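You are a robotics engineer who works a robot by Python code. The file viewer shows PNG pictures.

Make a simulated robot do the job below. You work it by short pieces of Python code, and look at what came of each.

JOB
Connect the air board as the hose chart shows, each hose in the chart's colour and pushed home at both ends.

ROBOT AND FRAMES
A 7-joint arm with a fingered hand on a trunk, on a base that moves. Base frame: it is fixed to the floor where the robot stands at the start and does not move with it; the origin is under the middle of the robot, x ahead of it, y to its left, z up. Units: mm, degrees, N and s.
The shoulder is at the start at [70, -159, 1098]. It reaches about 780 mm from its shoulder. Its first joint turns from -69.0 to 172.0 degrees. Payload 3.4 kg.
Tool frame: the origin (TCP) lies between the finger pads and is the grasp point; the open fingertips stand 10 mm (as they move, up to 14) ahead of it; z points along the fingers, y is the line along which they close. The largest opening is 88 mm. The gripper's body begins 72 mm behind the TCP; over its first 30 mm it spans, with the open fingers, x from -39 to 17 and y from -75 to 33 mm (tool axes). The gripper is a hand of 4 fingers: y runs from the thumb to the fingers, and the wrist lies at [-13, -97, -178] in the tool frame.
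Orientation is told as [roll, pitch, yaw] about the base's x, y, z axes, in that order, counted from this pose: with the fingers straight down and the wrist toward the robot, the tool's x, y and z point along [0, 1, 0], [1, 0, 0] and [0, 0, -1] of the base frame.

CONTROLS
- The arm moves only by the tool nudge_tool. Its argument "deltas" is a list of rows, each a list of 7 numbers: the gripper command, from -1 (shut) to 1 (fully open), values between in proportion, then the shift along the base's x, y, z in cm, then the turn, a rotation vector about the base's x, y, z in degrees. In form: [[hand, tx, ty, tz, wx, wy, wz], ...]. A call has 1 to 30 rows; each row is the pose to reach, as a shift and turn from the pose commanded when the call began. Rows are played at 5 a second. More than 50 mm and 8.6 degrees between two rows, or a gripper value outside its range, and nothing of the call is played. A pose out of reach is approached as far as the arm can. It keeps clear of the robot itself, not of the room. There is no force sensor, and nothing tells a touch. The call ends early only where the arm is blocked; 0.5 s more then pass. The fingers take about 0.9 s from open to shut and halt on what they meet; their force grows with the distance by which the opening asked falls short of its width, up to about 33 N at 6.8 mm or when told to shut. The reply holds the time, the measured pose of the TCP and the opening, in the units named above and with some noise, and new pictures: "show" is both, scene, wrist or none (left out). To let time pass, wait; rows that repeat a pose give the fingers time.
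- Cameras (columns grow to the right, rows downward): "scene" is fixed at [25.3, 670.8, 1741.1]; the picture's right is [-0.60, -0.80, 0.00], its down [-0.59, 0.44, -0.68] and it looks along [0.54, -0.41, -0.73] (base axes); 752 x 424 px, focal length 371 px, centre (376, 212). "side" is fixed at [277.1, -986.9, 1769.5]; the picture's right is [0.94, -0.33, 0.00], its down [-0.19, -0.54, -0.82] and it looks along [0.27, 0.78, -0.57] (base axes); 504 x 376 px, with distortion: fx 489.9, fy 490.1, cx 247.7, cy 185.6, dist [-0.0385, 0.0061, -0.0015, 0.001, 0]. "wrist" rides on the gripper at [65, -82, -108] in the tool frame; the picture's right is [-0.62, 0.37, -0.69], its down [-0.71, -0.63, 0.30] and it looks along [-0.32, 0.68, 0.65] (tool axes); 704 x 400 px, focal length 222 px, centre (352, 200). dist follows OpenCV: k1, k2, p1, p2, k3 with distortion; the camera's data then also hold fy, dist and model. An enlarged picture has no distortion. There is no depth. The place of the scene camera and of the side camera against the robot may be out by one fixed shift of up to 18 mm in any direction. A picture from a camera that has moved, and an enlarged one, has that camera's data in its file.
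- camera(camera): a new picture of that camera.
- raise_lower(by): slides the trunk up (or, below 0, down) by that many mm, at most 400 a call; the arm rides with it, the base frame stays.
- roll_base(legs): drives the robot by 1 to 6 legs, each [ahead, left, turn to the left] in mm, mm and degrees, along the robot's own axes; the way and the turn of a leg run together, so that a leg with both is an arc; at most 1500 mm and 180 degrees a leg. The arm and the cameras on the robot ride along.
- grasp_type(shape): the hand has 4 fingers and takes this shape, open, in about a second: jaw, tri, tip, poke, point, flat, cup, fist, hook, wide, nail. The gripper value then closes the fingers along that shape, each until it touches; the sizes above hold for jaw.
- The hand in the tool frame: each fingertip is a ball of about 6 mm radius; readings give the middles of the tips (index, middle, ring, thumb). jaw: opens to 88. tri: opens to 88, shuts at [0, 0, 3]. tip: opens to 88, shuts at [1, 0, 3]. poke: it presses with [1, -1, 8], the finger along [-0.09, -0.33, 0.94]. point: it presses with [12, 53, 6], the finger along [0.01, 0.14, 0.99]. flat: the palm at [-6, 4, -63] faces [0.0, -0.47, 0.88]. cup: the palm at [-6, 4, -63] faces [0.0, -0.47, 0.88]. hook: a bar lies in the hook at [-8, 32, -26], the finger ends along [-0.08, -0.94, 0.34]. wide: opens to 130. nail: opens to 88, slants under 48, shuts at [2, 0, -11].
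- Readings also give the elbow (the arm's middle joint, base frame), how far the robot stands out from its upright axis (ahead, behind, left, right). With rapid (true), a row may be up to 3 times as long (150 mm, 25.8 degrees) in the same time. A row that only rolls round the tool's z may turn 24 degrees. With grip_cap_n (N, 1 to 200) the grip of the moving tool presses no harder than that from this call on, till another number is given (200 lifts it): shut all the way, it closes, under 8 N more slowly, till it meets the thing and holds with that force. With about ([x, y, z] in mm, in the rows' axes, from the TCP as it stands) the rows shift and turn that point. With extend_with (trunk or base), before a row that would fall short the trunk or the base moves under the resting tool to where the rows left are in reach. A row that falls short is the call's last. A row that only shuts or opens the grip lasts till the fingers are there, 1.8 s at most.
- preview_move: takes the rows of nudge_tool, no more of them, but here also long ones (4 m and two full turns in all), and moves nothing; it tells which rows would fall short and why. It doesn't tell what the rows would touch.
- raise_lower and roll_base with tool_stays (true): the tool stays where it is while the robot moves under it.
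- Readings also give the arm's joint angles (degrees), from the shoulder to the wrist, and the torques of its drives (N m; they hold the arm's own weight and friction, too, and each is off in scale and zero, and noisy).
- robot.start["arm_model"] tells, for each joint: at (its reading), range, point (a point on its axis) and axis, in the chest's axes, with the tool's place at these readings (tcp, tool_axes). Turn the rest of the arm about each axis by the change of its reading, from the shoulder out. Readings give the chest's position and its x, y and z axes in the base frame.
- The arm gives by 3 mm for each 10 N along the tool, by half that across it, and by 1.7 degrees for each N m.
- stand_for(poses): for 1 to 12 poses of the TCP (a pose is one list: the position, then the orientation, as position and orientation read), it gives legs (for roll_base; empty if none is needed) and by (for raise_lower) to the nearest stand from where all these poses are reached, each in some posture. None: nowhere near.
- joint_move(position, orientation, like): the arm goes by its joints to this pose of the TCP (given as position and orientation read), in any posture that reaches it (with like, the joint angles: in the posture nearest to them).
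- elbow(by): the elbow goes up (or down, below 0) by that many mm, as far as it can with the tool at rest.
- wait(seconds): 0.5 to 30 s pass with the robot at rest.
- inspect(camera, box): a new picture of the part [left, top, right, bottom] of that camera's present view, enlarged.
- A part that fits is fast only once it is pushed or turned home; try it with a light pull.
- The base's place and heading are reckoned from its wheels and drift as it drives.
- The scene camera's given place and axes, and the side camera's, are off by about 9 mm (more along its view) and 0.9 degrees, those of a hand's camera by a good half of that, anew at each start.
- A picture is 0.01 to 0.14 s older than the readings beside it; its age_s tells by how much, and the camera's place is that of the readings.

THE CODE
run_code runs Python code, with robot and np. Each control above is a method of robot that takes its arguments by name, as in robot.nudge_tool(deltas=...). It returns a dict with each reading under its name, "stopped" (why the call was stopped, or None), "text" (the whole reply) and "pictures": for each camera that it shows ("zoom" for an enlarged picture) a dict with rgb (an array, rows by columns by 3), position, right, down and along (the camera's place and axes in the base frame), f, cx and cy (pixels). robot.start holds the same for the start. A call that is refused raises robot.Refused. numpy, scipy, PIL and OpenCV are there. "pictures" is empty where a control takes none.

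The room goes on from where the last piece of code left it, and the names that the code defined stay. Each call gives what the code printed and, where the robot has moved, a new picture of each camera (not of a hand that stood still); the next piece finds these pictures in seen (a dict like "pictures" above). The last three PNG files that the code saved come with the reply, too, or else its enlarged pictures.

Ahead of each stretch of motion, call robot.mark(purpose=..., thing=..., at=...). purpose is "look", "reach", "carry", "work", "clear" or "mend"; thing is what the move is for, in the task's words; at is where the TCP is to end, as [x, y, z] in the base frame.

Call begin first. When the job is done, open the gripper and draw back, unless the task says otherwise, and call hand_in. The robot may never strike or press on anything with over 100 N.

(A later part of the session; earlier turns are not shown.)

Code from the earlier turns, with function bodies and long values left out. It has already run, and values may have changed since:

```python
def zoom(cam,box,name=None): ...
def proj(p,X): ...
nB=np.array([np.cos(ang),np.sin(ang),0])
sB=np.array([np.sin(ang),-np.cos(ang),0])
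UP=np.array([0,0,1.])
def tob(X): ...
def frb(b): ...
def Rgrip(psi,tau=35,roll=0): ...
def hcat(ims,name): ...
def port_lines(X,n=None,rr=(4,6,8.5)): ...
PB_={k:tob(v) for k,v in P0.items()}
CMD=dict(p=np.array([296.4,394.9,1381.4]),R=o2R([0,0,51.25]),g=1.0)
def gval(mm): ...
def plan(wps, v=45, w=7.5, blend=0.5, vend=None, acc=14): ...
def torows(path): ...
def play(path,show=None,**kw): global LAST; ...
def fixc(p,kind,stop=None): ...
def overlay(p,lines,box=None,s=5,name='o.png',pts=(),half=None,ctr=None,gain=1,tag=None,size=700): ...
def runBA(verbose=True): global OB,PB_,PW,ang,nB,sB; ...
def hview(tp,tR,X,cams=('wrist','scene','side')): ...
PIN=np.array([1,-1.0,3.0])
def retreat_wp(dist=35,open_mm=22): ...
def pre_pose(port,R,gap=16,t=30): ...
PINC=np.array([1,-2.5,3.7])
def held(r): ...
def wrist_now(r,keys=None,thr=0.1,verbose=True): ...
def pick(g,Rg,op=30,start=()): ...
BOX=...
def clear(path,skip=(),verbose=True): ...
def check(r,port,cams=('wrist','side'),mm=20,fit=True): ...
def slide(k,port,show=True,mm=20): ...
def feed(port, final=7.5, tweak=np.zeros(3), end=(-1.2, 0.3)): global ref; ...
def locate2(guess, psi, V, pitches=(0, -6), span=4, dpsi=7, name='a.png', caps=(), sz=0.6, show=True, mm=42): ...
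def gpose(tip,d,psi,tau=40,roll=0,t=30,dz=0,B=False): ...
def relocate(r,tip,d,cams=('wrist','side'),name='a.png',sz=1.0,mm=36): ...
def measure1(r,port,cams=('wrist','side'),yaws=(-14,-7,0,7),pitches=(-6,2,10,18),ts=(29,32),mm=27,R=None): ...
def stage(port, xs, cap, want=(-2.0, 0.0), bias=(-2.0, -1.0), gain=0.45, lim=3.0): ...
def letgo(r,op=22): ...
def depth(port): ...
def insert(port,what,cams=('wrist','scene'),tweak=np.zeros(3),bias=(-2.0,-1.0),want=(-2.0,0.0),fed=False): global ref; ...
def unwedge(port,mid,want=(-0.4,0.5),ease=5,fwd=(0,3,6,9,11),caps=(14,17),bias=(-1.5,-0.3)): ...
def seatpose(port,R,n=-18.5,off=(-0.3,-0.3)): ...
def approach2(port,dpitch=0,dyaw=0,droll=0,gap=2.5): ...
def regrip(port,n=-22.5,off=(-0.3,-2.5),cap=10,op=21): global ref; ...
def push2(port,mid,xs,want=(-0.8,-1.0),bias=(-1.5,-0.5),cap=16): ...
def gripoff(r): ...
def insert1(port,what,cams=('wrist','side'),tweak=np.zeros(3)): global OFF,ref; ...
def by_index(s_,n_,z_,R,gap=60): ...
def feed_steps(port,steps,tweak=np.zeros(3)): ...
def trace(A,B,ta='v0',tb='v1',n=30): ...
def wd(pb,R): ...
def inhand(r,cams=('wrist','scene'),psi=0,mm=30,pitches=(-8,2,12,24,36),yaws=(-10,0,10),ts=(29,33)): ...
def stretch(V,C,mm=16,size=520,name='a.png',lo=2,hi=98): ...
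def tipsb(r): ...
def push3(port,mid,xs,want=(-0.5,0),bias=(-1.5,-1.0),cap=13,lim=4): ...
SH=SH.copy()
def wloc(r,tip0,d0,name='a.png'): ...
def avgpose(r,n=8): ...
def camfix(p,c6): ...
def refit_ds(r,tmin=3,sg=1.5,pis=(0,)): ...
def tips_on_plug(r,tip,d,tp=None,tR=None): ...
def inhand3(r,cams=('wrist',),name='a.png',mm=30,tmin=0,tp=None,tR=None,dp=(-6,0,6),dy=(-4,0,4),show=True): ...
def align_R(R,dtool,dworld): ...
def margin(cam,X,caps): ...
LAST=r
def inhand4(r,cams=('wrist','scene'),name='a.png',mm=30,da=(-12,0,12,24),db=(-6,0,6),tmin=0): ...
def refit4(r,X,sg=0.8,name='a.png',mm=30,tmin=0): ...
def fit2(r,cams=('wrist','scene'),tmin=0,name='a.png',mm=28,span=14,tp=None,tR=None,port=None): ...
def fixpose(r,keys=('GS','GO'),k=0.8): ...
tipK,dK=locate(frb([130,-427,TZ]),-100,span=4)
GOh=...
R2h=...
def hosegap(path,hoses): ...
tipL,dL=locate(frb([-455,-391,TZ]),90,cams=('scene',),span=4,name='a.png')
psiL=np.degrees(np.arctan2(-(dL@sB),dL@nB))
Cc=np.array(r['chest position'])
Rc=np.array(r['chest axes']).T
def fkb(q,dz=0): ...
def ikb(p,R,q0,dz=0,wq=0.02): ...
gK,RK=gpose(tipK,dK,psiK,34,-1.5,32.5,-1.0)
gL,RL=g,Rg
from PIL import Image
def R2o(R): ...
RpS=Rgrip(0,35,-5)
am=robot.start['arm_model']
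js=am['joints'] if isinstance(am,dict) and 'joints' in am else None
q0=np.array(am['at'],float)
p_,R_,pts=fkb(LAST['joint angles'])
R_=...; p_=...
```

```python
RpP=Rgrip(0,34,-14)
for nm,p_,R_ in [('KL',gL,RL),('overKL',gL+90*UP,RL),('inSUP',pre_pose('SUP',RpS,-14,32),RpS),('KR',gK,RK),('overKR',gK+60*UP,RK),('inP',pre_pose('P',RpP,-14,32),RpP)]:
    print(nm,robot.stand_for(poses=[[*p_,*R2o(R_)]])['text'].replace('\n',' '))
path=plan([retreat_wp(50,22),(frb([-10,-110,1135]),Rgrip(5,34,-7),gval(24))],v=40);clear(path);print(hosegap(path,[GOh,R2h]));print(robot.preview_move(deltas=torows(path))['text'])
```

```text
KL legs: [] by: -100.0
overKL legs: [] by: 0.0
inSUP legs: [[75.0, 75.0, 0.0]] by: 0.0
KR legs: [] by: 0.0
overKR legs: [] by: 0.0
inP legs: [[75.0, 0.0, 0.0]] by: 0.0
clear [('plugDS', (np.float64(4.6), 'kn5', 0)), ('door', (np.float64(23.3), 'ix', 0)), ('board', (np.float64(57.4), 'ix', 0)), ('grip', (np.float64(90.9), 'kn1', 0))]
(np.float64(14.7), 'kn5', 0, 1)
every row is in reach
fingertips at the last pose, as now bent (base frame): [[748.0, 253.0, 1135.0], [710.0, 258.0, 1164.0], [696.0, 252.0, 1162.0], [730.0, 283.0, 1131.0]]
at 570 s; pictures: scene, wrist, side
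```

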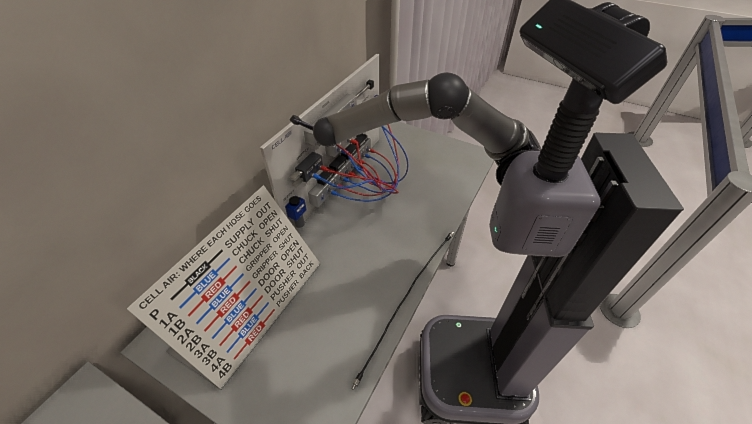

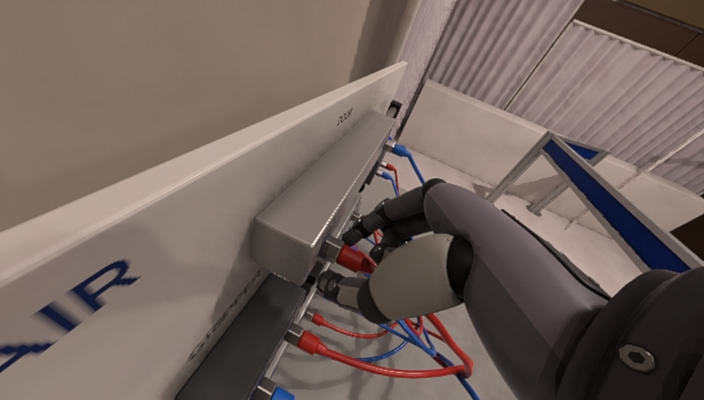

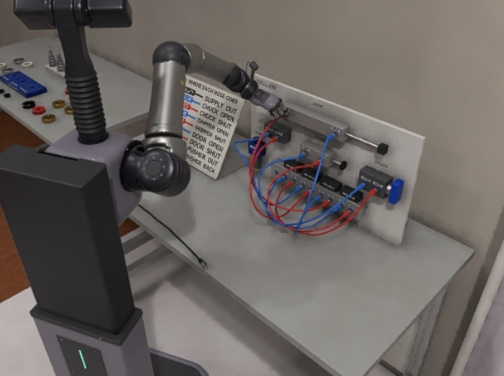

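```python
robot.mark(purpose='clear',thing='red hose at DOOR SHUT',at=path[-1][0].tolist())
r=play(path)
def simjm(qa,qb,n=30):
    out=[]
    for u in np.linspace(0,1,n):
        p_,R_,_=fkb(np.array(qa)*(1-u)+np.array(qb)*u);out.append((p_,R_,0))
    return out
for h in (90,140):
    for qq in ([95,-23,59,83,45,72,-17],[104,-15,70,85,45,80,-20]):
        q_,e_=ikb(gL+h*UP,RL,qq);sp=simjm(r['joint angles'],q_);print(h,np.round(q_),e_);clear(sp);print(hosegap(sp,[GOh,R2h]));print(np.round([tob(x[0]) for x in sp[::4]]).tolist())
```

```text
t 571.8 tcp [  -8.6  -112.25 1135.4 ] err [ 1.4  -2.25  0.4 ] [ 0.05 -0.09 -0.13] gap 23.8 q [160 -15   5 103 -49 -63 157] elbow [  10. -460. 1403.] chest z 1159.6
90 [ 95. -23.  59.  83.  45.  72. -17.] 0.00011257017107396103
clear [('plugDS', (np.float64(86.5), 'ix', 1)), ('table', (np.float64(100.2), 'kn5', 29)), ('plugGO', (np.float64(114.1), 'ix', 3)), ('door', (np.float64(116.2), 'ix', 1))]
(np.float64(59.7), 'kn6', 4, 0)
[[-8.0, -111.0, 1136.0], [-134.0, -149.0, 1028.0], [-250.0, -220.0, 961.0], [-344.0, -294.0, 935.0], [-412.0, -348.0, 933.0], [-452.0, -373.0, 935.0], [-460.0, -378.0, 921.0], [-432.0, -385.0, 888.0]]
90 [ 92. -21.  61.  83.  42.  74. -19.] 0.002011650942137951
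clear [('plugDS', (np.float64(86.2), 'ix', 1)), ('table', (np.float64(100.2), 'kn5', 29)), ('plugGO', (np.float64(113.1), 'ix', 3)), ('door', (np.float64(116.0), 'ix', 1))]
(np.float64(58.7), 'kn6', 4, 0)
[[-8.0, -111.0, 1136.0], [-136.0, -150.0, 1025.0], [-253.0, -225.0, 956.0], [-347.0, -302.0, 931.0], [-415.0, -356.0, 932.0], [-455.0, -380.0, 936.0], [-462.0, -382.0, 923.0], [-433.0, -386.0, 888.0]]
140 [101. -20.  65.  88.  49.  75. -20.] 0.0017224908360629551
clear [('plugDS', (np.float64(87.6), 'ix', 1)), ('door', (np.float64(117.3), 'ix', 1)), ('plugGO', (np.float64(117.7), 'ix', 3)), ('plugGS', (np.float64(135.2), 'ix', 3))]
(np.float64(64.3), 'kn2', 3, 0)
[[-8.0, -111.0, 1136.0], [-138.0, -154.0, 1030.0], [-257.0, -231.0, 970.0], [-352.0, -307.0, 955.0], [-420.0, -359.0, 964.0], [-457.0, -380.0, 974.0], [-462.0, -382.0, 966.0], [-433.0, -386.0, 937.0]]
140 [ 98. -19.  67.  88.  47.  77. -22.] 0.0006081874996820649
clear [('plugDS', (np.float64(87.3), 'ix', 1)), ('plugGO', (np.float64(116.7), 'ix', 3)), ('door', (np.float64(117.1), 'ix', 1)), ('plugGS', (np.float64(134.7), 'ix', 3))]
(np.float64(62.8), 'kn2', 3, 0)
[[-8.0, -111.0, 1136.0], [-140.0, -155.0, 1027.0], [-260.0, -235.0, 966.0], [-355.0, -313.0, 951.0], [-422.0, -366.0, 962.0], [-459.0, -386.0, 974.0], [-464.0, -385.0, 967.0], [-433.0, -386.0, 937.0]]
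at 572 s; pictures: scene, wrist, side
```

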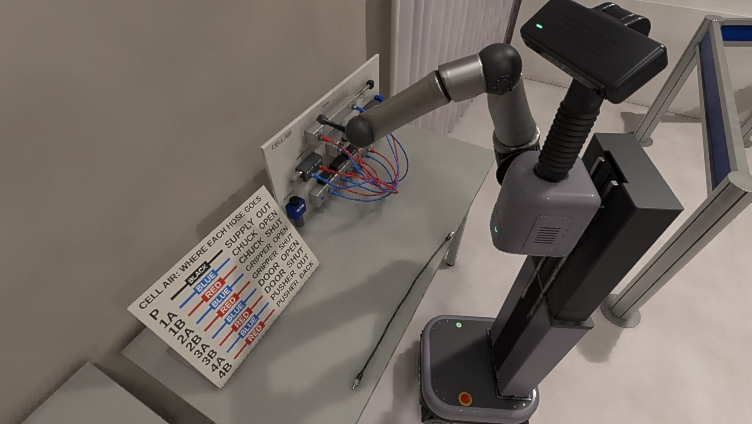

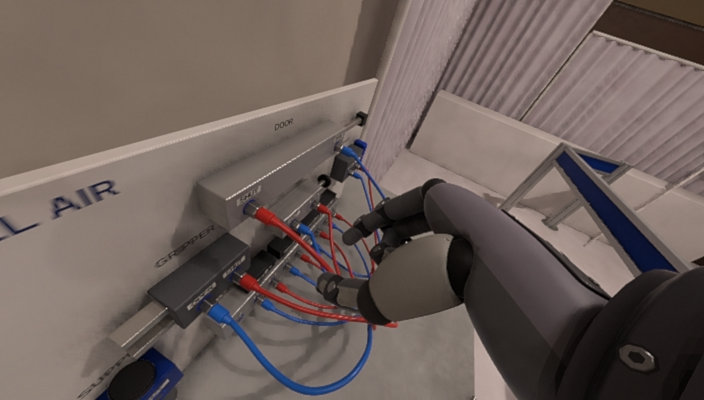

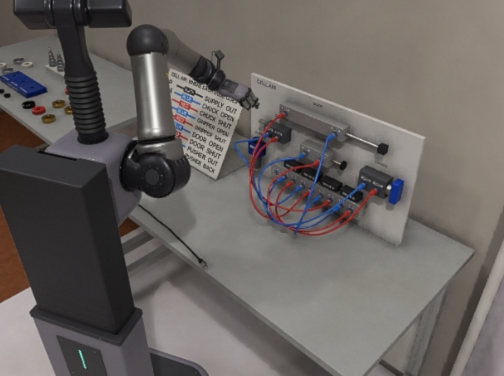

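```python
robot.mark(purpose='reach',thing='black hose, left plug',at=gL.tolist())
pj=gL+140*UP
try:
    r=robot.joint_move(position=pj.tolist(),orientation=R2o(RL).tolist(),like=[98,-19,67,88,47,77,-22]);LAST=r;print(r['text'])
    if not r['stopped']: CMD.update(p=pj.copy(),R=RL.copy())
    print(tob(r['position']))
    path=plan([(gL+12*UP,RL,gval(24),30),(gL-.5*UP,RL,gval(24),10)]);print(robot.preview_move(deltas=torows(path))['text'])
except robot.Refused as e_: print('refused',e_)
```

```text
clock: 576.2
position: [305.6, 512.5, 928.9]
orientation: [34.0, -2.6, 26.1]
finger_gap: 23.6
shape: tip
fingertips: [[-0.1, 17.7, 2.8], [-6.8, -2.4, -39.8], [-21.3, -5.8, -46.8], [-0.5, -18.8, 2.6]]
joint angles: [95.2, -17.5, 69.8, 88.2, 44.3, 79.3, -24.7]
joint torques: [8.66, 0.57, 4.84, -0.9, -0.61, 0.07, -0.05]
elbow: [497.6, 226.0, 1168.1]
trunk travel left (down, up): [-783.0, 57.0]
robot x, y, heading: [251.0, 4.2, 51.3]
stands out: [465.0, 255.0, 328.0, 251.0]
chest position: [252.6, 0.8, 1155.7]
chest axes: [[0.6266, 0.7793, -0.0006], [-0.7793, 0.6266, -0.0001], [0.0003, 0.0005, 1.0]]
[-421.14 -390.69  928.9 ]
every row is in reach
fingertips at the last pose, as now bent (base frame): [[322.0, 521.0, 786.0], [315.0, 485.0, 817.0], [319.0, 470.0, 815.0], [289.0, 505.0, 784.0]]
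at 576 s; pictures: scene, wrist, side
```

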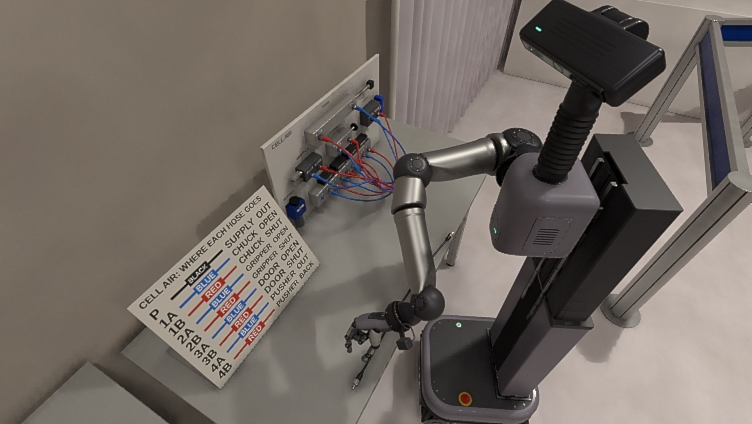

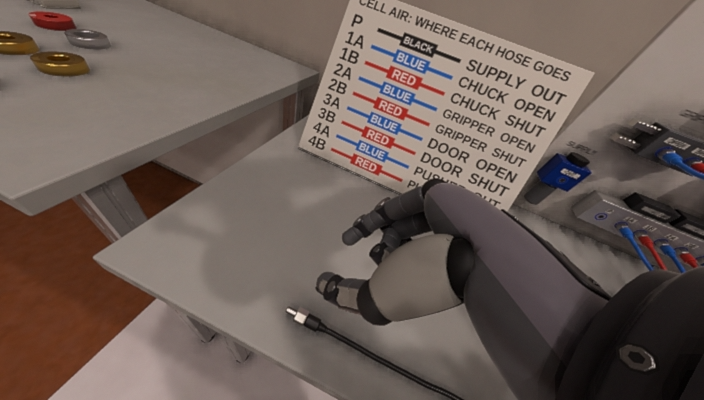

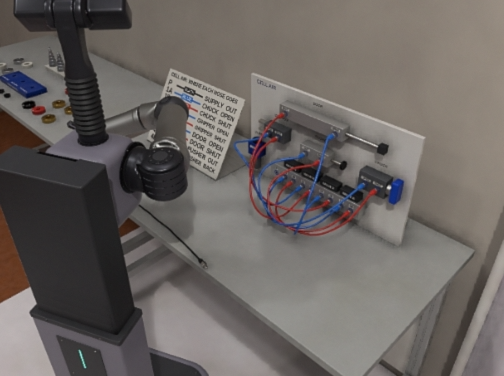

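```python
t1,d1=wloc(r,tipL,dL);print(tob(t1),d1@sB,d1@nB)
print(tob(gpose(tipL,dL,psiL,34,-2.5,32.5,-1.5)[0]),tob(gL),PIN,PINC)
```

```text
plug tip [-454.65 -390.52  784.77] yaw 89.8 pitch -0.0 roll 8 inliers [73] of [75]
plug tip [-454.64 -390.52  784.77] yaw 89.8 pitch -0.1 roll 8 inliers [72] of [75]
wrist - fixed cams [ 0.65  0.31 -3.21] tool est - cmd [-0.23 -0.48  0.18]
[-454.65 -390.52  784.77] -0.9999950619622826 0.00304780337691163
[-420.29 -389.99  788.22] [-420.29 -389.99  788.22] [ 1. -1.  3.] [ 1.  -2.5  3.7]
at 576 s; pictures: a.png
```

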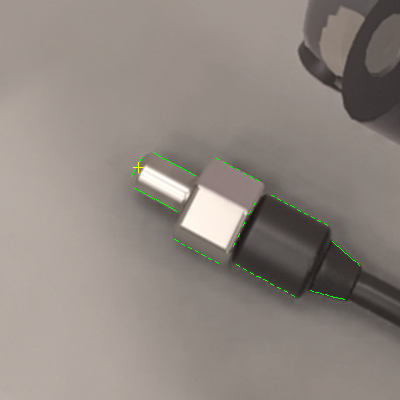

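```python
path=plan([(gL+20*UP,RL,gval(24))],v=32);clear(path);r=play(path)
t1,d1=wloc(r,tipL,dL);print(tob(t1),d1@sB,d1@nB);tipsb(r)
```

```text
clear [('table', (np.float64(30.2), 'kn5', 5)), ('chart', (np.float64(255.5), 'kn6', 5)), ('sup', (np.float64(423.4), 'kn4', 2)), ('plugGO', (np.float64(444.0), 'palm2', 0))]
t 578.0 tcp [-418.86 -390.81  807.5 ] err [ 1.43 -0.81 -0.72] [ 0.04 -0.09  0.08] gap 23.6 q [ 73 -19  63  75  26  75 -25] elbow [ -80. -363. 1068.] chest z 1156.9
plug tip [-454.33 -391.15  787.7 ] yaw 89.5 pitch -0.3 roll 2 inliers [58] of [63]
plug tip [-454.32 -391.11  787.61] yaw 89.4 pitch -0.5 roll 2 inliers [55] of [58]
wrist - fixed cams [ 0.97 -0.31 -0.29] tool est - cmd [ 0.95  0.11 -0.06]
[-454.33 -391.15  787.7 ] -0.9999403012873929 0.009241346911114045
index [-420.33 -373.01  805.93] thumb [-419.91 -409.47  804.21]
at 578 s; pictures: scene, wrist, side, a.png
```

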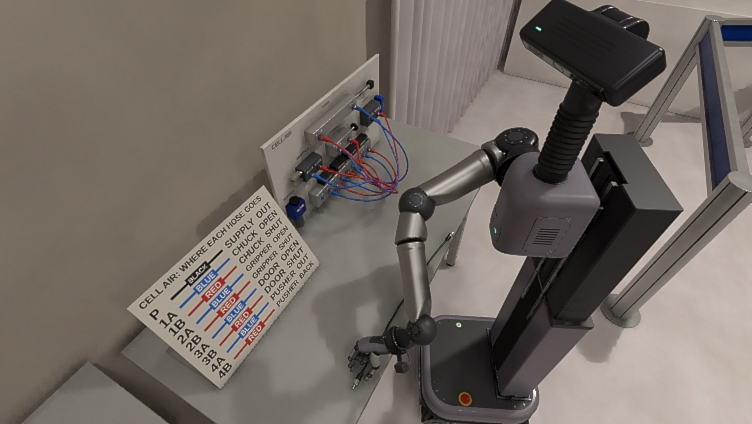

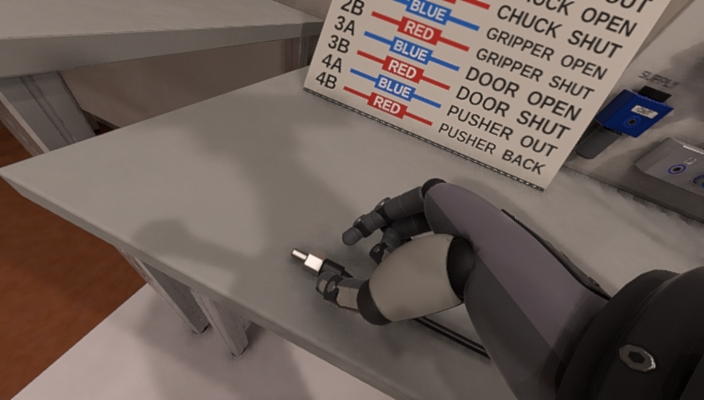

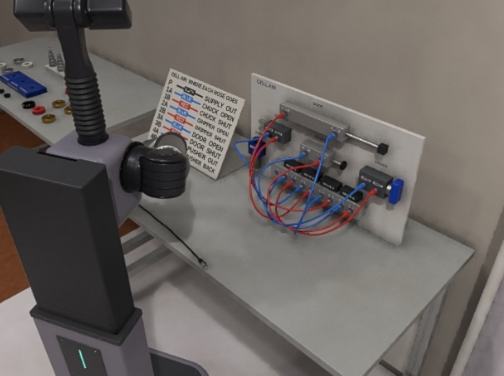

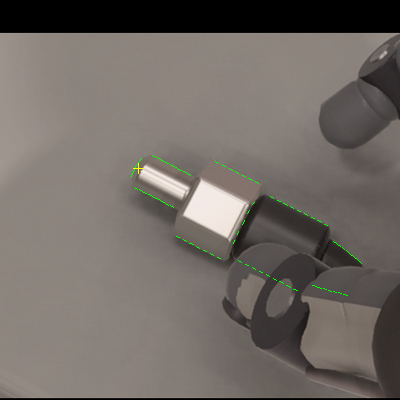

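```python
import time as _t
from scipy.optimize import minimize
def rod_static(A,dA,B,dB,Lg,N=20,L=486.,init=None):
    h=L/N
    def E(x):
        X=np.vstack([A,x.reshape(-1,3),B]);D=np.diff(X,axis=0);l=np.linalg.norm(D,axis=1);T=D/l[:,None]
        TT=np.vstack([dA,T,-dB]);K=np.diff(TT,axis=0);kb=Lg**3/h
        pen=np.minimum(X[:,2]-784,0)
        e=.5*kb*(K**2).sum()+h*X[:,2].sum()+.5*2000*((l-h)**2).sum()+.5*200*(pen**2).sum()
        gT=kb*(K[:-1]-K[1:]);gD=(gT-T*(gT*T).sum(1)[:,None])/l[:,None]+2000*(l-h)[:,None]*T
        G=np.zeros_like(X);G[1:]+=gD;G[:-1]-=gD;G[:,2]+=h+200*pen
        return e,G[1:-1].ravel()
    u=np.linspace(0,1,N+1)[1:-1,None];x0=A*(1-u)+B*u+np.sin(np.pi*u)*np.array([0,-150,-30])
    s_=minimize(E,x0.ravel(),jac=True,method='L-BFGS-B',options=dict(maxiter=8000,maxfun=20000,ftol=1e-14));return np.vstack([A,s_.x.reshape(-1,3),B])
dn=np.array([0,-1.,0]);lines=[]
pS=fixc(zoom('side',[230,110,430,260]),'side');pC=fixc(zoom('scene',[270,90,450,210]),'scene')
from PIL import ImageDraw
ims=[]
for P_ in (pS,pC):
    im=Image.fromarray(P_['rgb']).resize((P_['rgb'].shape[1]*2,P_['rgb'].shape[0]*2),Image.LANCZOS);dr=ImageDraw.Draw(im)
    for Lg,col in ((60,(255,255,0)),(90,(0,255,0)),(130,(255,0,255))):
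        for k1,k2 in (('CS','1B'),('DO','3A')):
            Xh=rod_static(PB_[k1]+36*dn,dn,PB_[k2]+36*dn,dn,Lg);U=[tuple(2*proj(P_,frb(x))) for x in Xh];dr.line(U,fill=col)
    ims.append(im)
ims[0].save('a.png');ims[1].save('b.png')
```

```text
at 578 s; pictures: a.png, b.png
```

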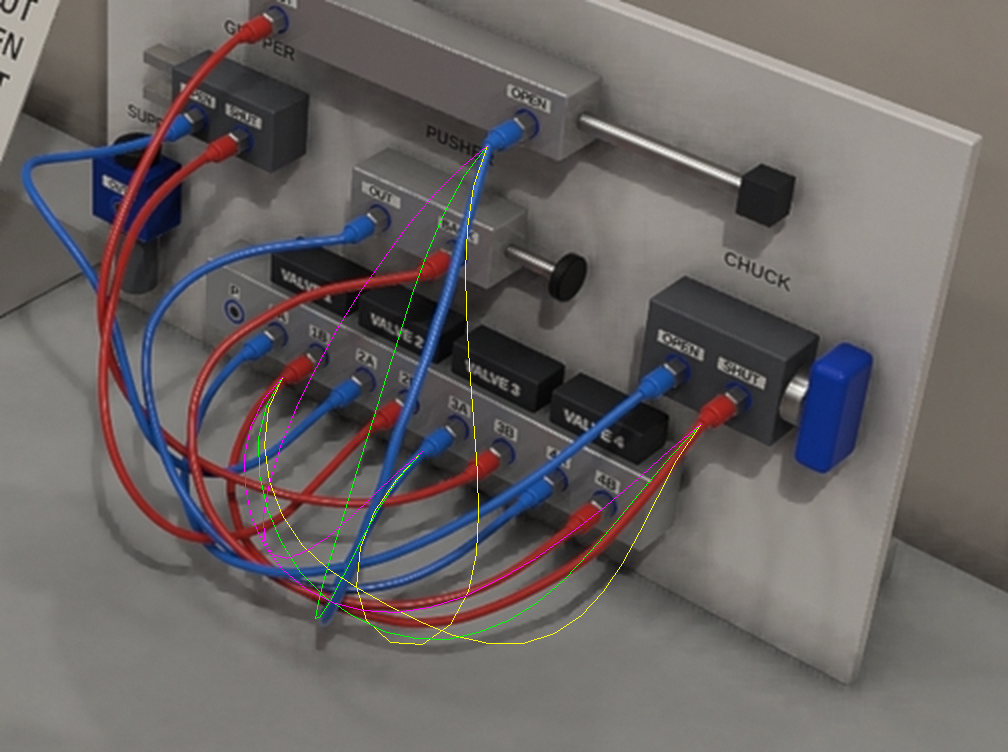

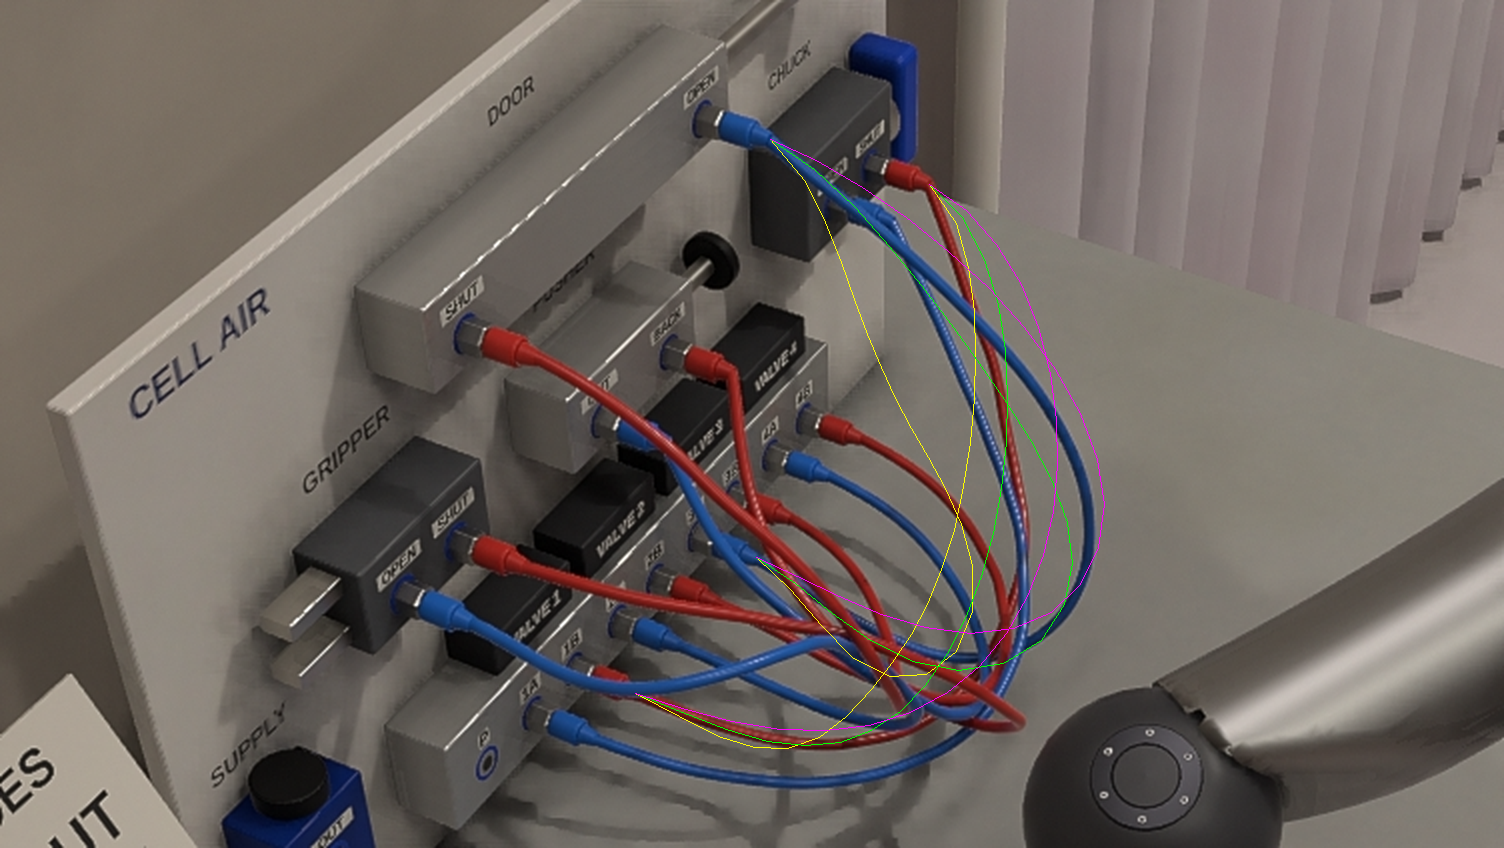

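```python
def rod_sim(wps,Lg=100,mp=500,mu=.7,N=18,L=486.,step=12):
    h=L/N;dKb=np.array([dK@sB,dK@nB,0]);tK=tob(tipK).copy();tK[2]=787;dLb=np.array([dL@sB,dL@nB,0]);tL=tob(tipL).copy();tL[2]=787
    A=tL-48*dLb;B=tK-48*dKb;u=np.linspace(0,1,N+1)[:,None];X=A*(1-u)+B*u+np.sin(np.pi*u)*np.array([0,10,0])
    X=np.vstack([X,tK-32*dKb,tK-16*dKb]);l0=np.r_[[h]*N,16,16];m=np.r_[[h]*N,h/2+mp*.1,mp*.4,mp*.5];kb=Lg**3/h*np.r_[.6,[1]*(N-1),.6,30];Nf=m.copy()
    out=[];cur=np.r_[tob(gL)[:2],787,psiL]
    for w_ in wps:
        w_=np.array(w_,float);n_=int(max(np.linalg.norm(w_[:3]-cur[:3])/step,abs(w_[3]-cur[3])/5))+1
        for v_ in np.linspace(0,1,n_+1)[1:]:
            c_=cur*(1-v_)+w_*v_;d_=np.array([-np.sin(np.radians(c_[3])),np.cos(np.radians(c_[3])),0]);A=c_[:3]-14*d_
            Xp=X.copy()
            for it in range(2):
                sup=(X[:,1]>-434.5)&(X[:,2]>778)
                def E(x):
                    Y=np.vstack([A,x.reshape(-1,3)]);D=np.diff(Y,axis=0);l=np.linalg.norm(D,axis=1);T=D/l[:,None]
                    K=np.diff(np.vstack([-d_,T]),axis=0);pen=np.minimum(Y[:,2]-787,0)*sup;dx=(Y-Xp)[:,:2];rr=np.sqrt((dx**2).sum(1)+.05**2)
                    e=.5*(kb*(K**2).sum(1)).sum()+(m*(Y[:,2]-787)).sum()+.5*300*((l-l0)**2).sum()+.5*150*(pen**2).sum()+mu*(Nf*rr).sum()
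                    gT=kb[:,None]*K;gT[:-1]-=kb[1:,None]*K[1:];gD=(gT-T*(gT*T).sum(1)[:,None])/l[:,None]+300*(l-l0)[:,None]*T
                    G=np.zeros_like(Y);G[1:]+=gD;G[:-1]-=gD;G[:,2]+=m+150*pen;G[:,:2]+=mu*(Nf/rr)[:,None]*dx
                    return e,G[1:].ravel()
                s_=minimize(E,X[1:].ravel(),jac=True,method='L-BFGS-B',options=dict(maxiter=1500,maxfun=3000,ftol=1e-11));X=np.vstack([A,s_.x.reshape(-1,3)]);Nf=-150*np.minimum(X[:,2]-787,0)*sup
            out.append(X.copy())
        cur=w_
    return out
cands={'direct':[(-420,-390,820,90),(-290,-270,850,55),(-140,-175,885,14),(-110,-50,889,0),(-110,-20,889,0)],
'wide':[(-420,-390,820,90),(-400,-260,860,65),(-280,-170,900,40),(-140,-130,900,10),(-110,-50,889,0),(-110,-20,889,0)],
'drag':[(-420,-390,820,90),(-450,-240,850,70),(-330,-170,890,45),(-140,-130,900,10),(-110,-50,889,0),(-110,-20,889,0)]}
im=Image.new('RGB',(1500,1000),'white');dr=ImageDraw.Draw(im);t0=_t.time()
for i_,(nm,wp_) in enumerate(cands.items()):
    for j_,(Lg,mp) in enumerate(((100,600),(115,250))):
        o_=rod_sim(wp_,Lg,mp);print(nm,Lg,mp,'plug',np.round(o_[-1][-3]),np.round(o_[-1][-1]),'min n',round(min(x[:,1].min() for x in o_)),round(_t.time()-t0))
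        tr=lambda x:(i_*500+(x[0]+480)*.75,j_*500+(-x[1])*.75+40)
        dr.line([tr((-480,-434.5)),tr((170,-434.5))],fill='red')
        for x in o_[::6]: dr.line([tr(y) for y in x],fill='gray')
        dr.line([tr(y) for y in o_[-1]],fill='black',width=3)
im.save('a.png')
```

```text
direct 100 600 plug [  80. -423.  786.] [ 112. -424.  785.] min n -444 4
direct 115 250 plug [ 112. -420.  787.] [ 142. -430.  786.] min n -442 9
wide 100 600 plug [  78. -420.  786.] [ 110. -424.  785.] min n -424 13
wide 115 250 plug [  76. -420.  787.] [ 108. -427.  786.] min n -427 18
drag 100 600 plug [  46. -411.  786.] [  77. -418.  785.] min n -424 21
drag 115 250 plug [  30. -416.  787.] [  62. -419.  786.] min n -424 24
at 578 s; pictures: a.png
```

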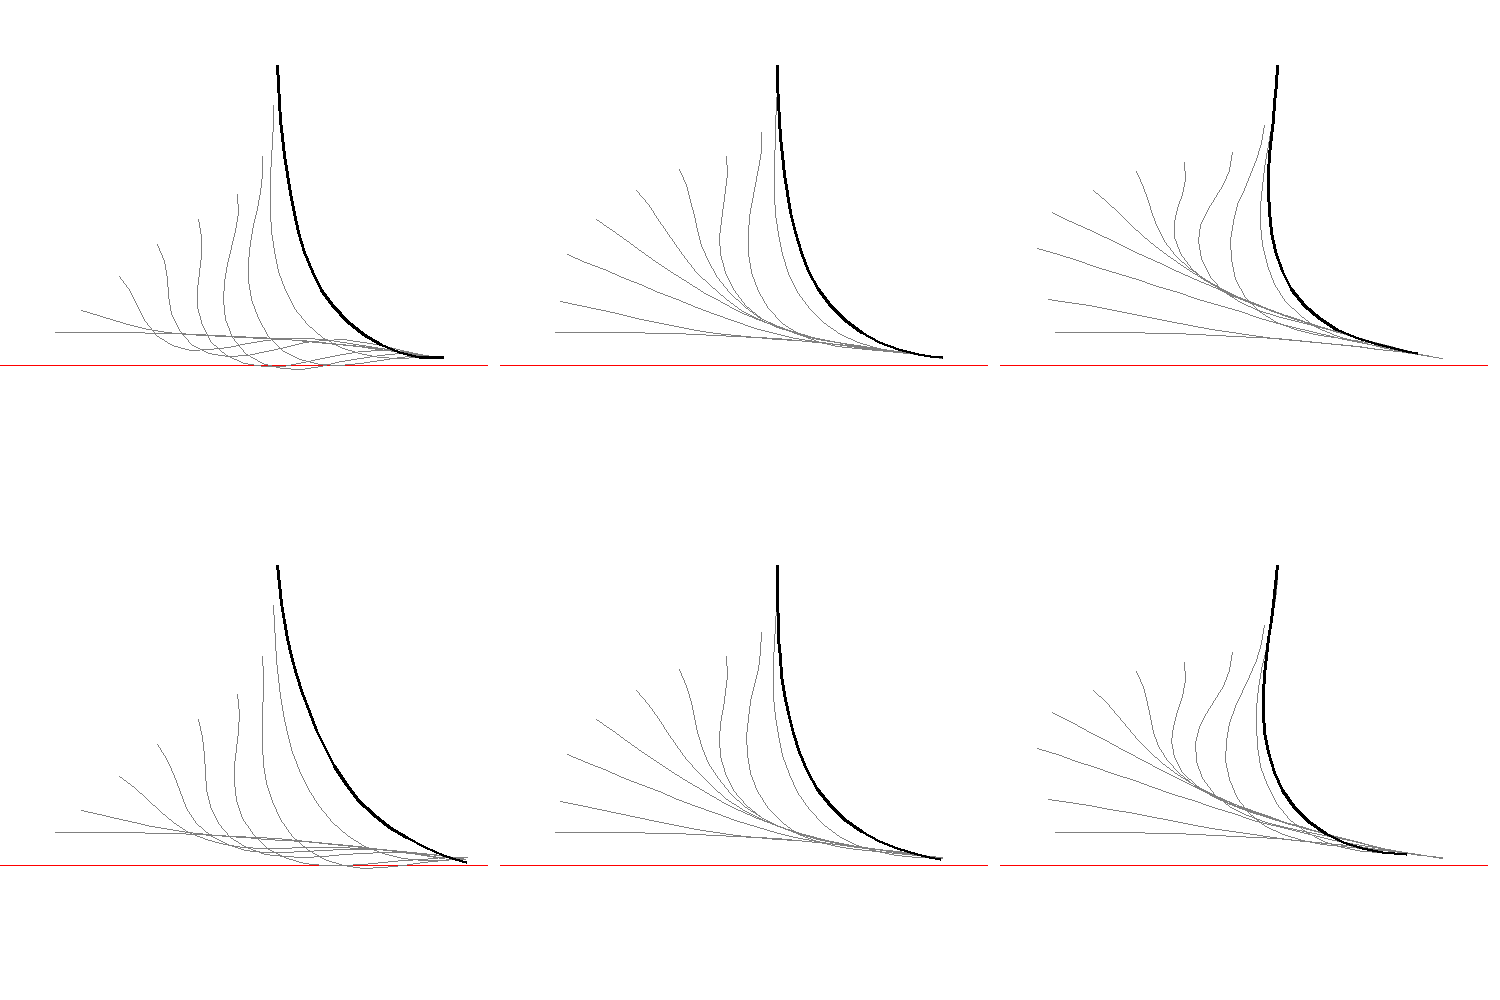

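```python
gL2=gL+0.4*sB-0.2*nB
def carryS(): return [(frb([-432,-255,850]),Rgrip(68,34,-3),-1),(frb([-310,-180,890]),Rgrip(42,35,-4),-1),(frb([-145,-135,895]),Rgrip(10,35,-5),-1),(pre_pose('SUP',RpS,18,32),RpS,-1,20)]
path=plan([(gL2,RL,-1),(gL2+30*UP,RL,-1)]+carryS()+[(pre_pose('SUP',RpS,-16,32),RpS,-1,20)],v=34,w=6.5);print(len(path));clear(path[4:]);print(hosegap(path,[GOh,R2h]))
print(robot.preview_move(deltas=torows(path))['text'])
print([round(wd(tob(p_),R_)) for p_,R_,_ in path])
```

```text
24
clear [('sup', (np.float64(22.8), 'ix', 19)), ('chart', (np.float64(33.7), 'th', 19)), ('plugGO', (np.float64(41.1), 'ix2', 19)), ('grip', (np.float64(47.8), 'ix2', 19))]
(np.float64(40.4), 'ix2', 21, 0)
every row is in reach
fingertips at the last pose, as now bent (base frame): [[787.0, 379.0, 890.0], [749.0, 387.0, 919.0], [734.0, 383.0, 917.0], [771.0, 412.0, 887.0]]
[494, 499, 491, 497, 510, 522, 530, 531, 527, 518, 509, 501, 493, 486, 479, 477, 478, 484, 493, 505, 518, 531, 543, 547]
at 578 s; pictures: scene, wrist, side
```

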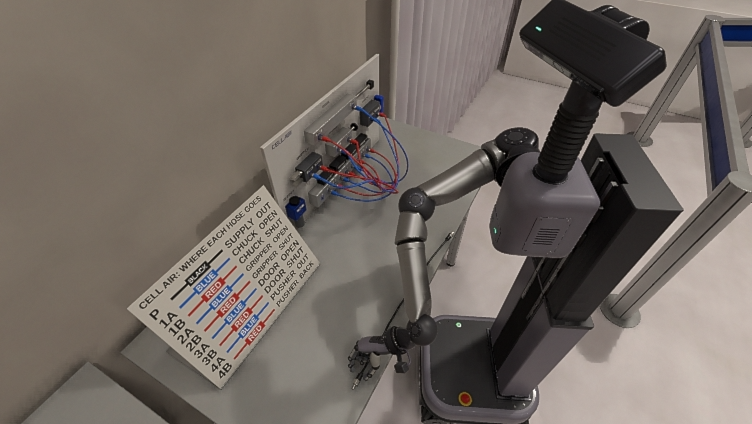

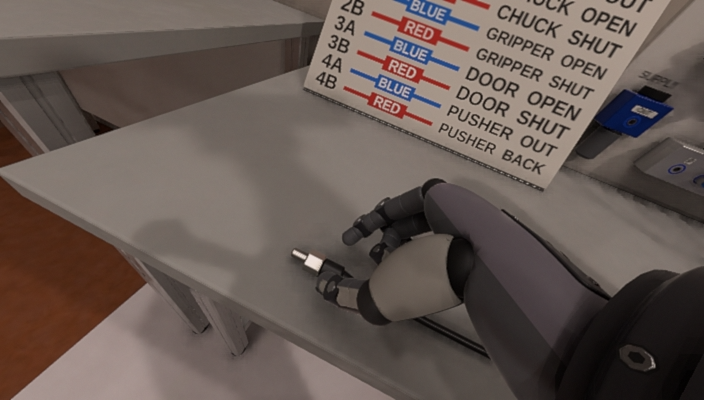

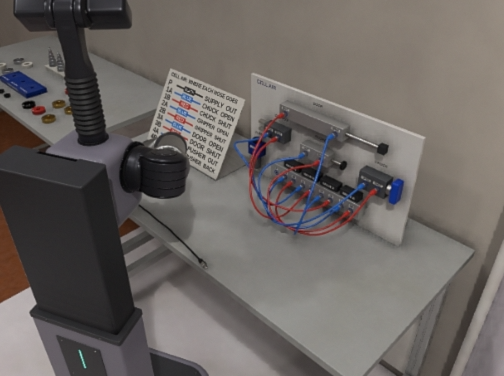

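```python
print(BOX['sup'],PB_['SUP'],PB_['P'])
tp_,tR_=wrist_now(r);V_=hview(tp_,tR_,PW['SUP'],('wrist','scene','side'));ims=[]
for p_ in V_:
    ims.append(overlay(p_,port_lines(PW['SUP'],rr=(9,))+port_lines(PW['SUP'],rr=(4.5,)),name=None,ctr=PW['SUP'],half=45*p_['f']/((PW['SUP']-p_['position'])@p_['along']),gain=1.4,size=500))
hcat(ims,'a.png')
```

```text
([-138, 0, 862], [-84, 36, 935]) [-109.95    0.    888.1 ] [ -0.     0.   852.23]
ports [('P', 0.49)] corr [-0.02 -0.03 -0.1 ] res 0.1
at 578 s; pictures: a.png
```

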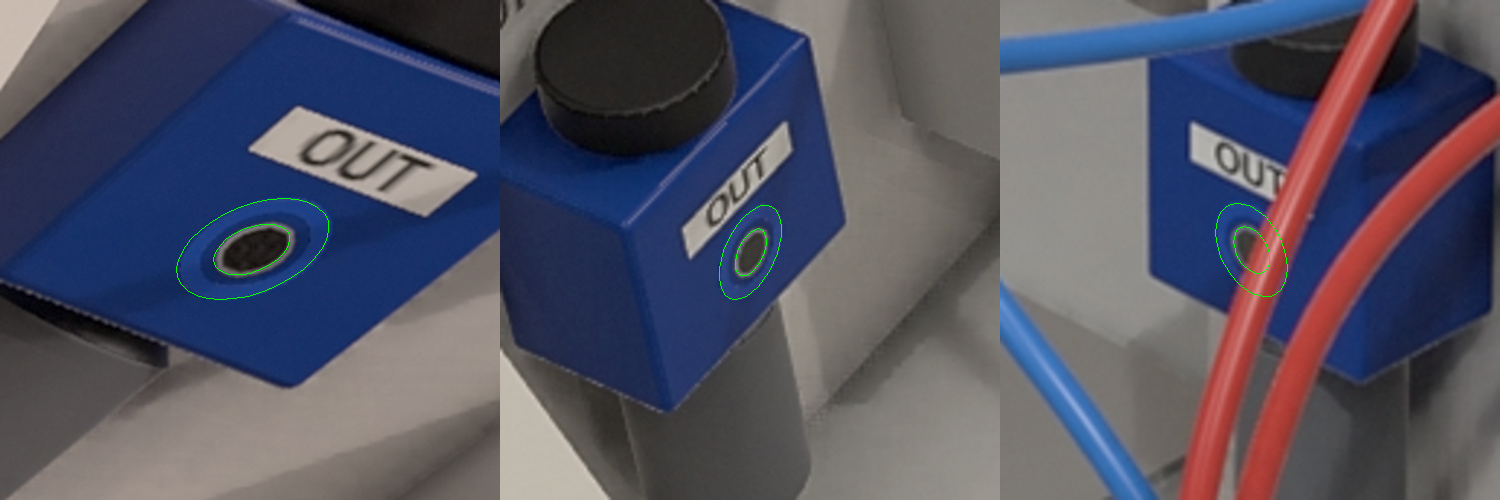

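```python
gL2=gL-0.3*nB
r,ok=pick(gL2,RL,op=24);print(ok);tipsb(r)
if ok:
    robot.mark(purpose='carry',thing='black hose to SUPPLY OUT',at=pre_pose('SUP',RpS,-12,32).tolist())
    r=play(plan([(gL2+30*UP,RL,-1)],v=14));print(r['fingertips'],held(r))
    tipH,dH=inhand(r,cams=('wrist','scene'),psi=90)
```

```text
t 579.2 tcp [-418.73 -390.09  790.2 ] err [1.56 0.2  2.48] [ 0.09  0.04 -0.01] gap 24.4 q [ 69 -19  64  72  22  74 -26] elbow [ -73. -369. 1052.] chest z 1155.7
t 581.3 tcp [-419.85 -390.1   789.9 ] err [0.44 0.19 2.18] [ 0.09  0.04 -0.01] gap 9.6 q [ 69 -19  63  72  22  74 -26] elbow [ -74. -368. 1049.] chest z 1155.6
[[0.0, 9.4, 2.7], [-6.6, -3.7, -47.8], [-21.1, -5.7, -53.0], [3.7, -12.4, 3.5]]
True
index [-421.34 -380.61  788.08] thumb [-424.91 -402.44  788.54]
t 582.6 tcp [-418.46 -391.12  818.1 ] err [ 1.83 -0.82 -0.12] [-0.14 -0.18 -0.03] gap 7.8 q [ 72 -17  67  77  24  78 -28] elbow [ -75. -361. 1063.] chest z 1154.7
[[1.5, 9.9, 3.7], [-7.4, -3.3, -46.2], [-21.3, -3.4, -53.7], [0.5, -11.7, 2.4]] True
ports [('P', 0.49)] corr [ 0.01  0.1  -0.09] res 0.1
plug tip [-454.42 -392.85  813.8 ] yaw 90.5 pitch -1.3 roll 49 inliers [57, 26] of [62, 32]
plug tip [-453.15 -393.67  815.16] yaw 94.4 pitch 4.9 roll 51 inliers [56, 24] of [58, 26]
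axis - tip middle lat,z -0.6 -0.9 t 32.0
at 583 s; pictures: scene, wrist, side, a.png
```

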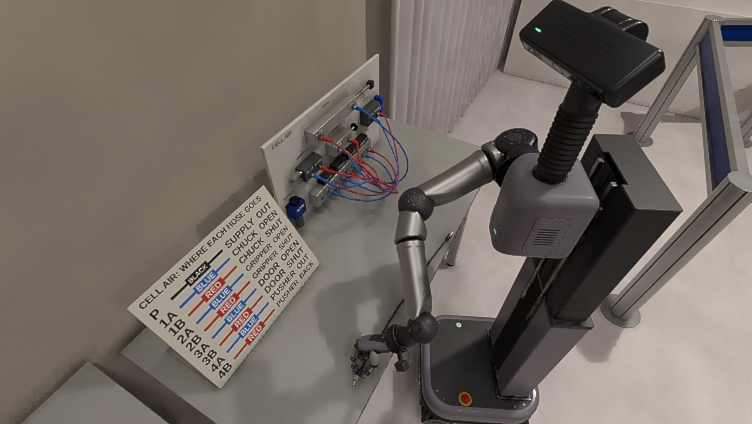

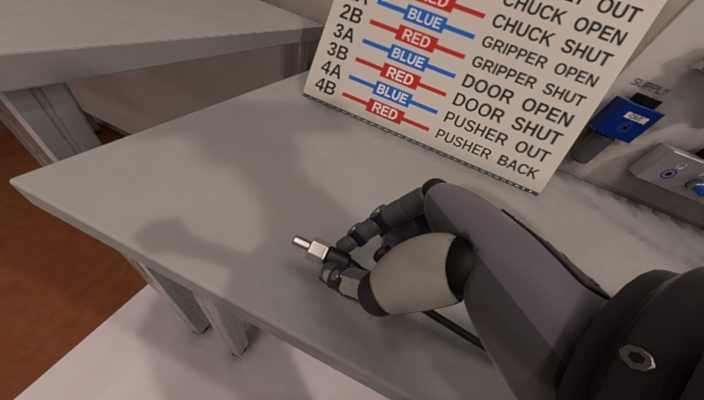

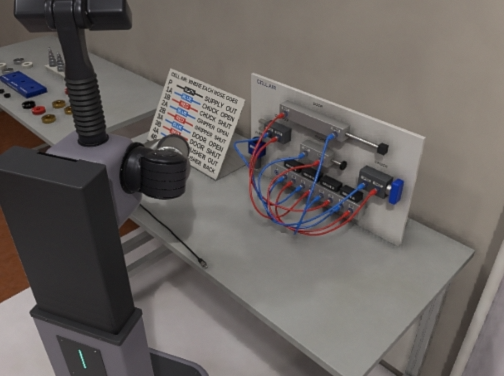

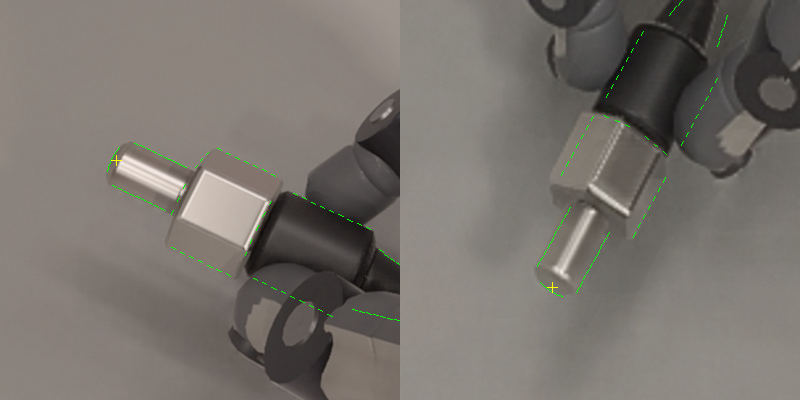

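```python
path=plan(carryS(),v=34,w=6.5);print(len(path));clear(path);print(hosegap(path,[GOh,R2h]))
pv=robot.preview_move(deltas=torows(path))['text'];print(pv[:60])
if pv.startswith('every row'):
    r=play(path);print(r['fingertips'],held(r))
    if held(r): measure1(r,'SUP',cams=('wrist','scene'));gripoff(r)
```

```text
21
clear [('table', (np.float64(42.5), 'kn5', 0)), ('chart', (np.float64(48.2), 'th', 20)), ('plugGO', (np.float64(52.3), 'ix2', 20)), ('sup', (np.float64(56.8), 'ix', 20))]
(np.float64(40.4), 'ix2', 20, 0)
every row is in reach
fingertips at the last pose, as now be
t 587.3 tcp [-108.24  -52.66  889.2 ] err [-0.56  0.28 -1.57] [0.18 0.09 0.26] gap 8.6 q [ 87  10  62  60  63 100   0] elbow [  31. -268. 1142.] chest z 1167.8
[[1.5, 9.9, 3.7], [-7.4, -3.3, -46.2], [-20.4, -4.9, -53.3], [3.1, -11.9, 3.4]] True
ports [('P', 0.33)] corr [ 0.55 -0.16  0.72] res 0.4
plug tip [-109.82  -19.43  893.77] yaw 1.6 pitch 15.6 roll 5 inliers [58, 28] of [58, 30]
plug tip [-109.83  -19.43  893.77] yaw 1.6 pitch 15.6 roll 5 inliers [58, 27] of [58, 30]
t 31.4 off [-0.48  1.52  1.35] radial-10.8 [0.02 0.   1.02] tau 35.0 | tip - port (s,n,z) [  0.13 -19.43   5.67]
axis - fingertip middle (s,z) [ 0.18 -1.92] t 30.2
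at 588 s; pictures: scene, wrist, side, b.png
```

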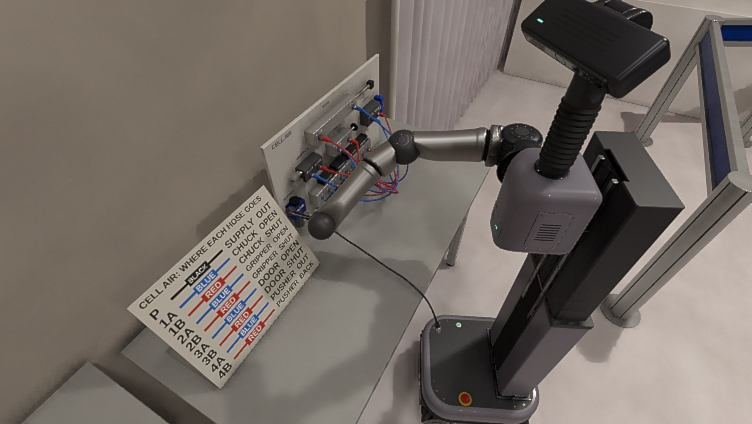

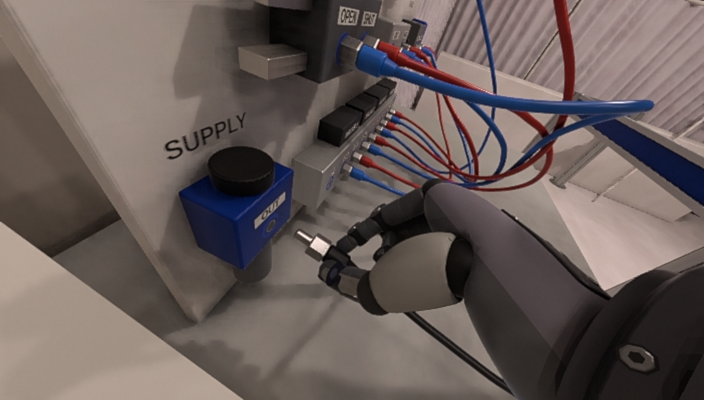

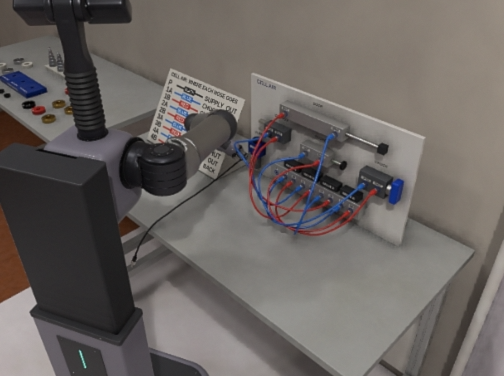

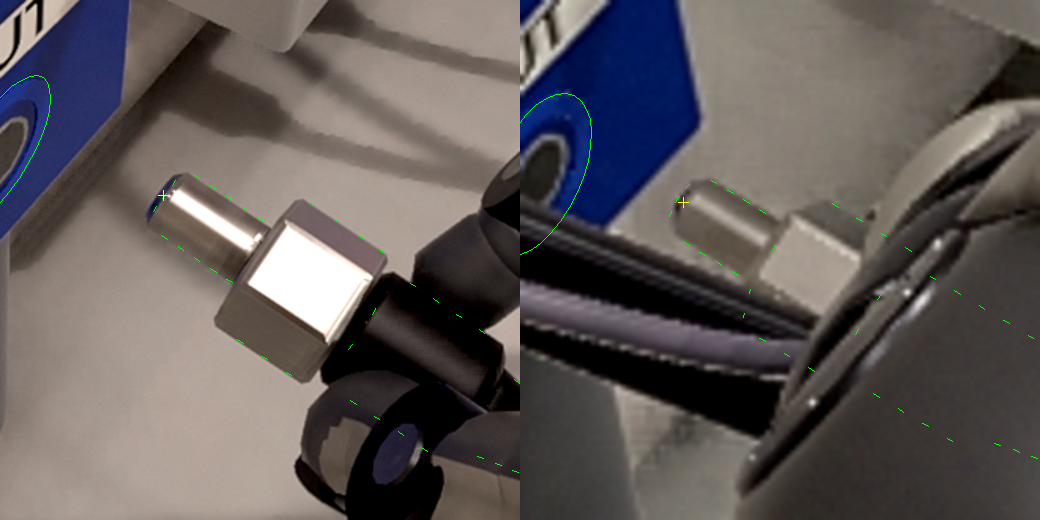

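```python
r=approach2('SUP',-4,-1.5);print(r['fingertips'],held(r));check(r,'SUP',cams=('wrist','scene'));gripoff(r)
```

```text
clear [('sup', (np.float64(22.5), 'ix', 4)), ('chart', (np.float64(22.6), 'cam', 4)), ('plugGO', (np.float64(43.5), 'ix2', 4)), ('grip', (np.float64(47.1), 'ix2', 4))]
t 591.8 tcp [-108.59  -35.9   885.5 ] err [ 0.1   0.38 -1.44] [-0.05 -0.15  0.22] gap 8.6 q [85  6 63 48 65 98 -9] elbow [  12. -281. 1134.] chest z 1167.9
[[1.5, 9.9, 3.7], [-7.4, -3.3, -46.2], [-20.4, -4.9, -53.3], [3.1, -11.9, 3.4]] True
tracked [ 0.56 -2.33  0.93] [0.55 1.41]
plug tip [-109.61   -2.53  889.59] yaw 2.3 pitch 15.0 roll 1 inliers [58, 2] of [58, 2]
plug tip [-108.19   -1.11  887.8 ] yaw -1.8 pitch 9.4 roll 1 inliers [57, 1] of [57, 2]
fitted  [ 0.35 -2.53  1.49] [0.24 2.17]
axis - fingertip middle (s,z) [ 1.08 -3.06] t 30.0
at 592 s; pictures: scene, wrist, side, b.png
```

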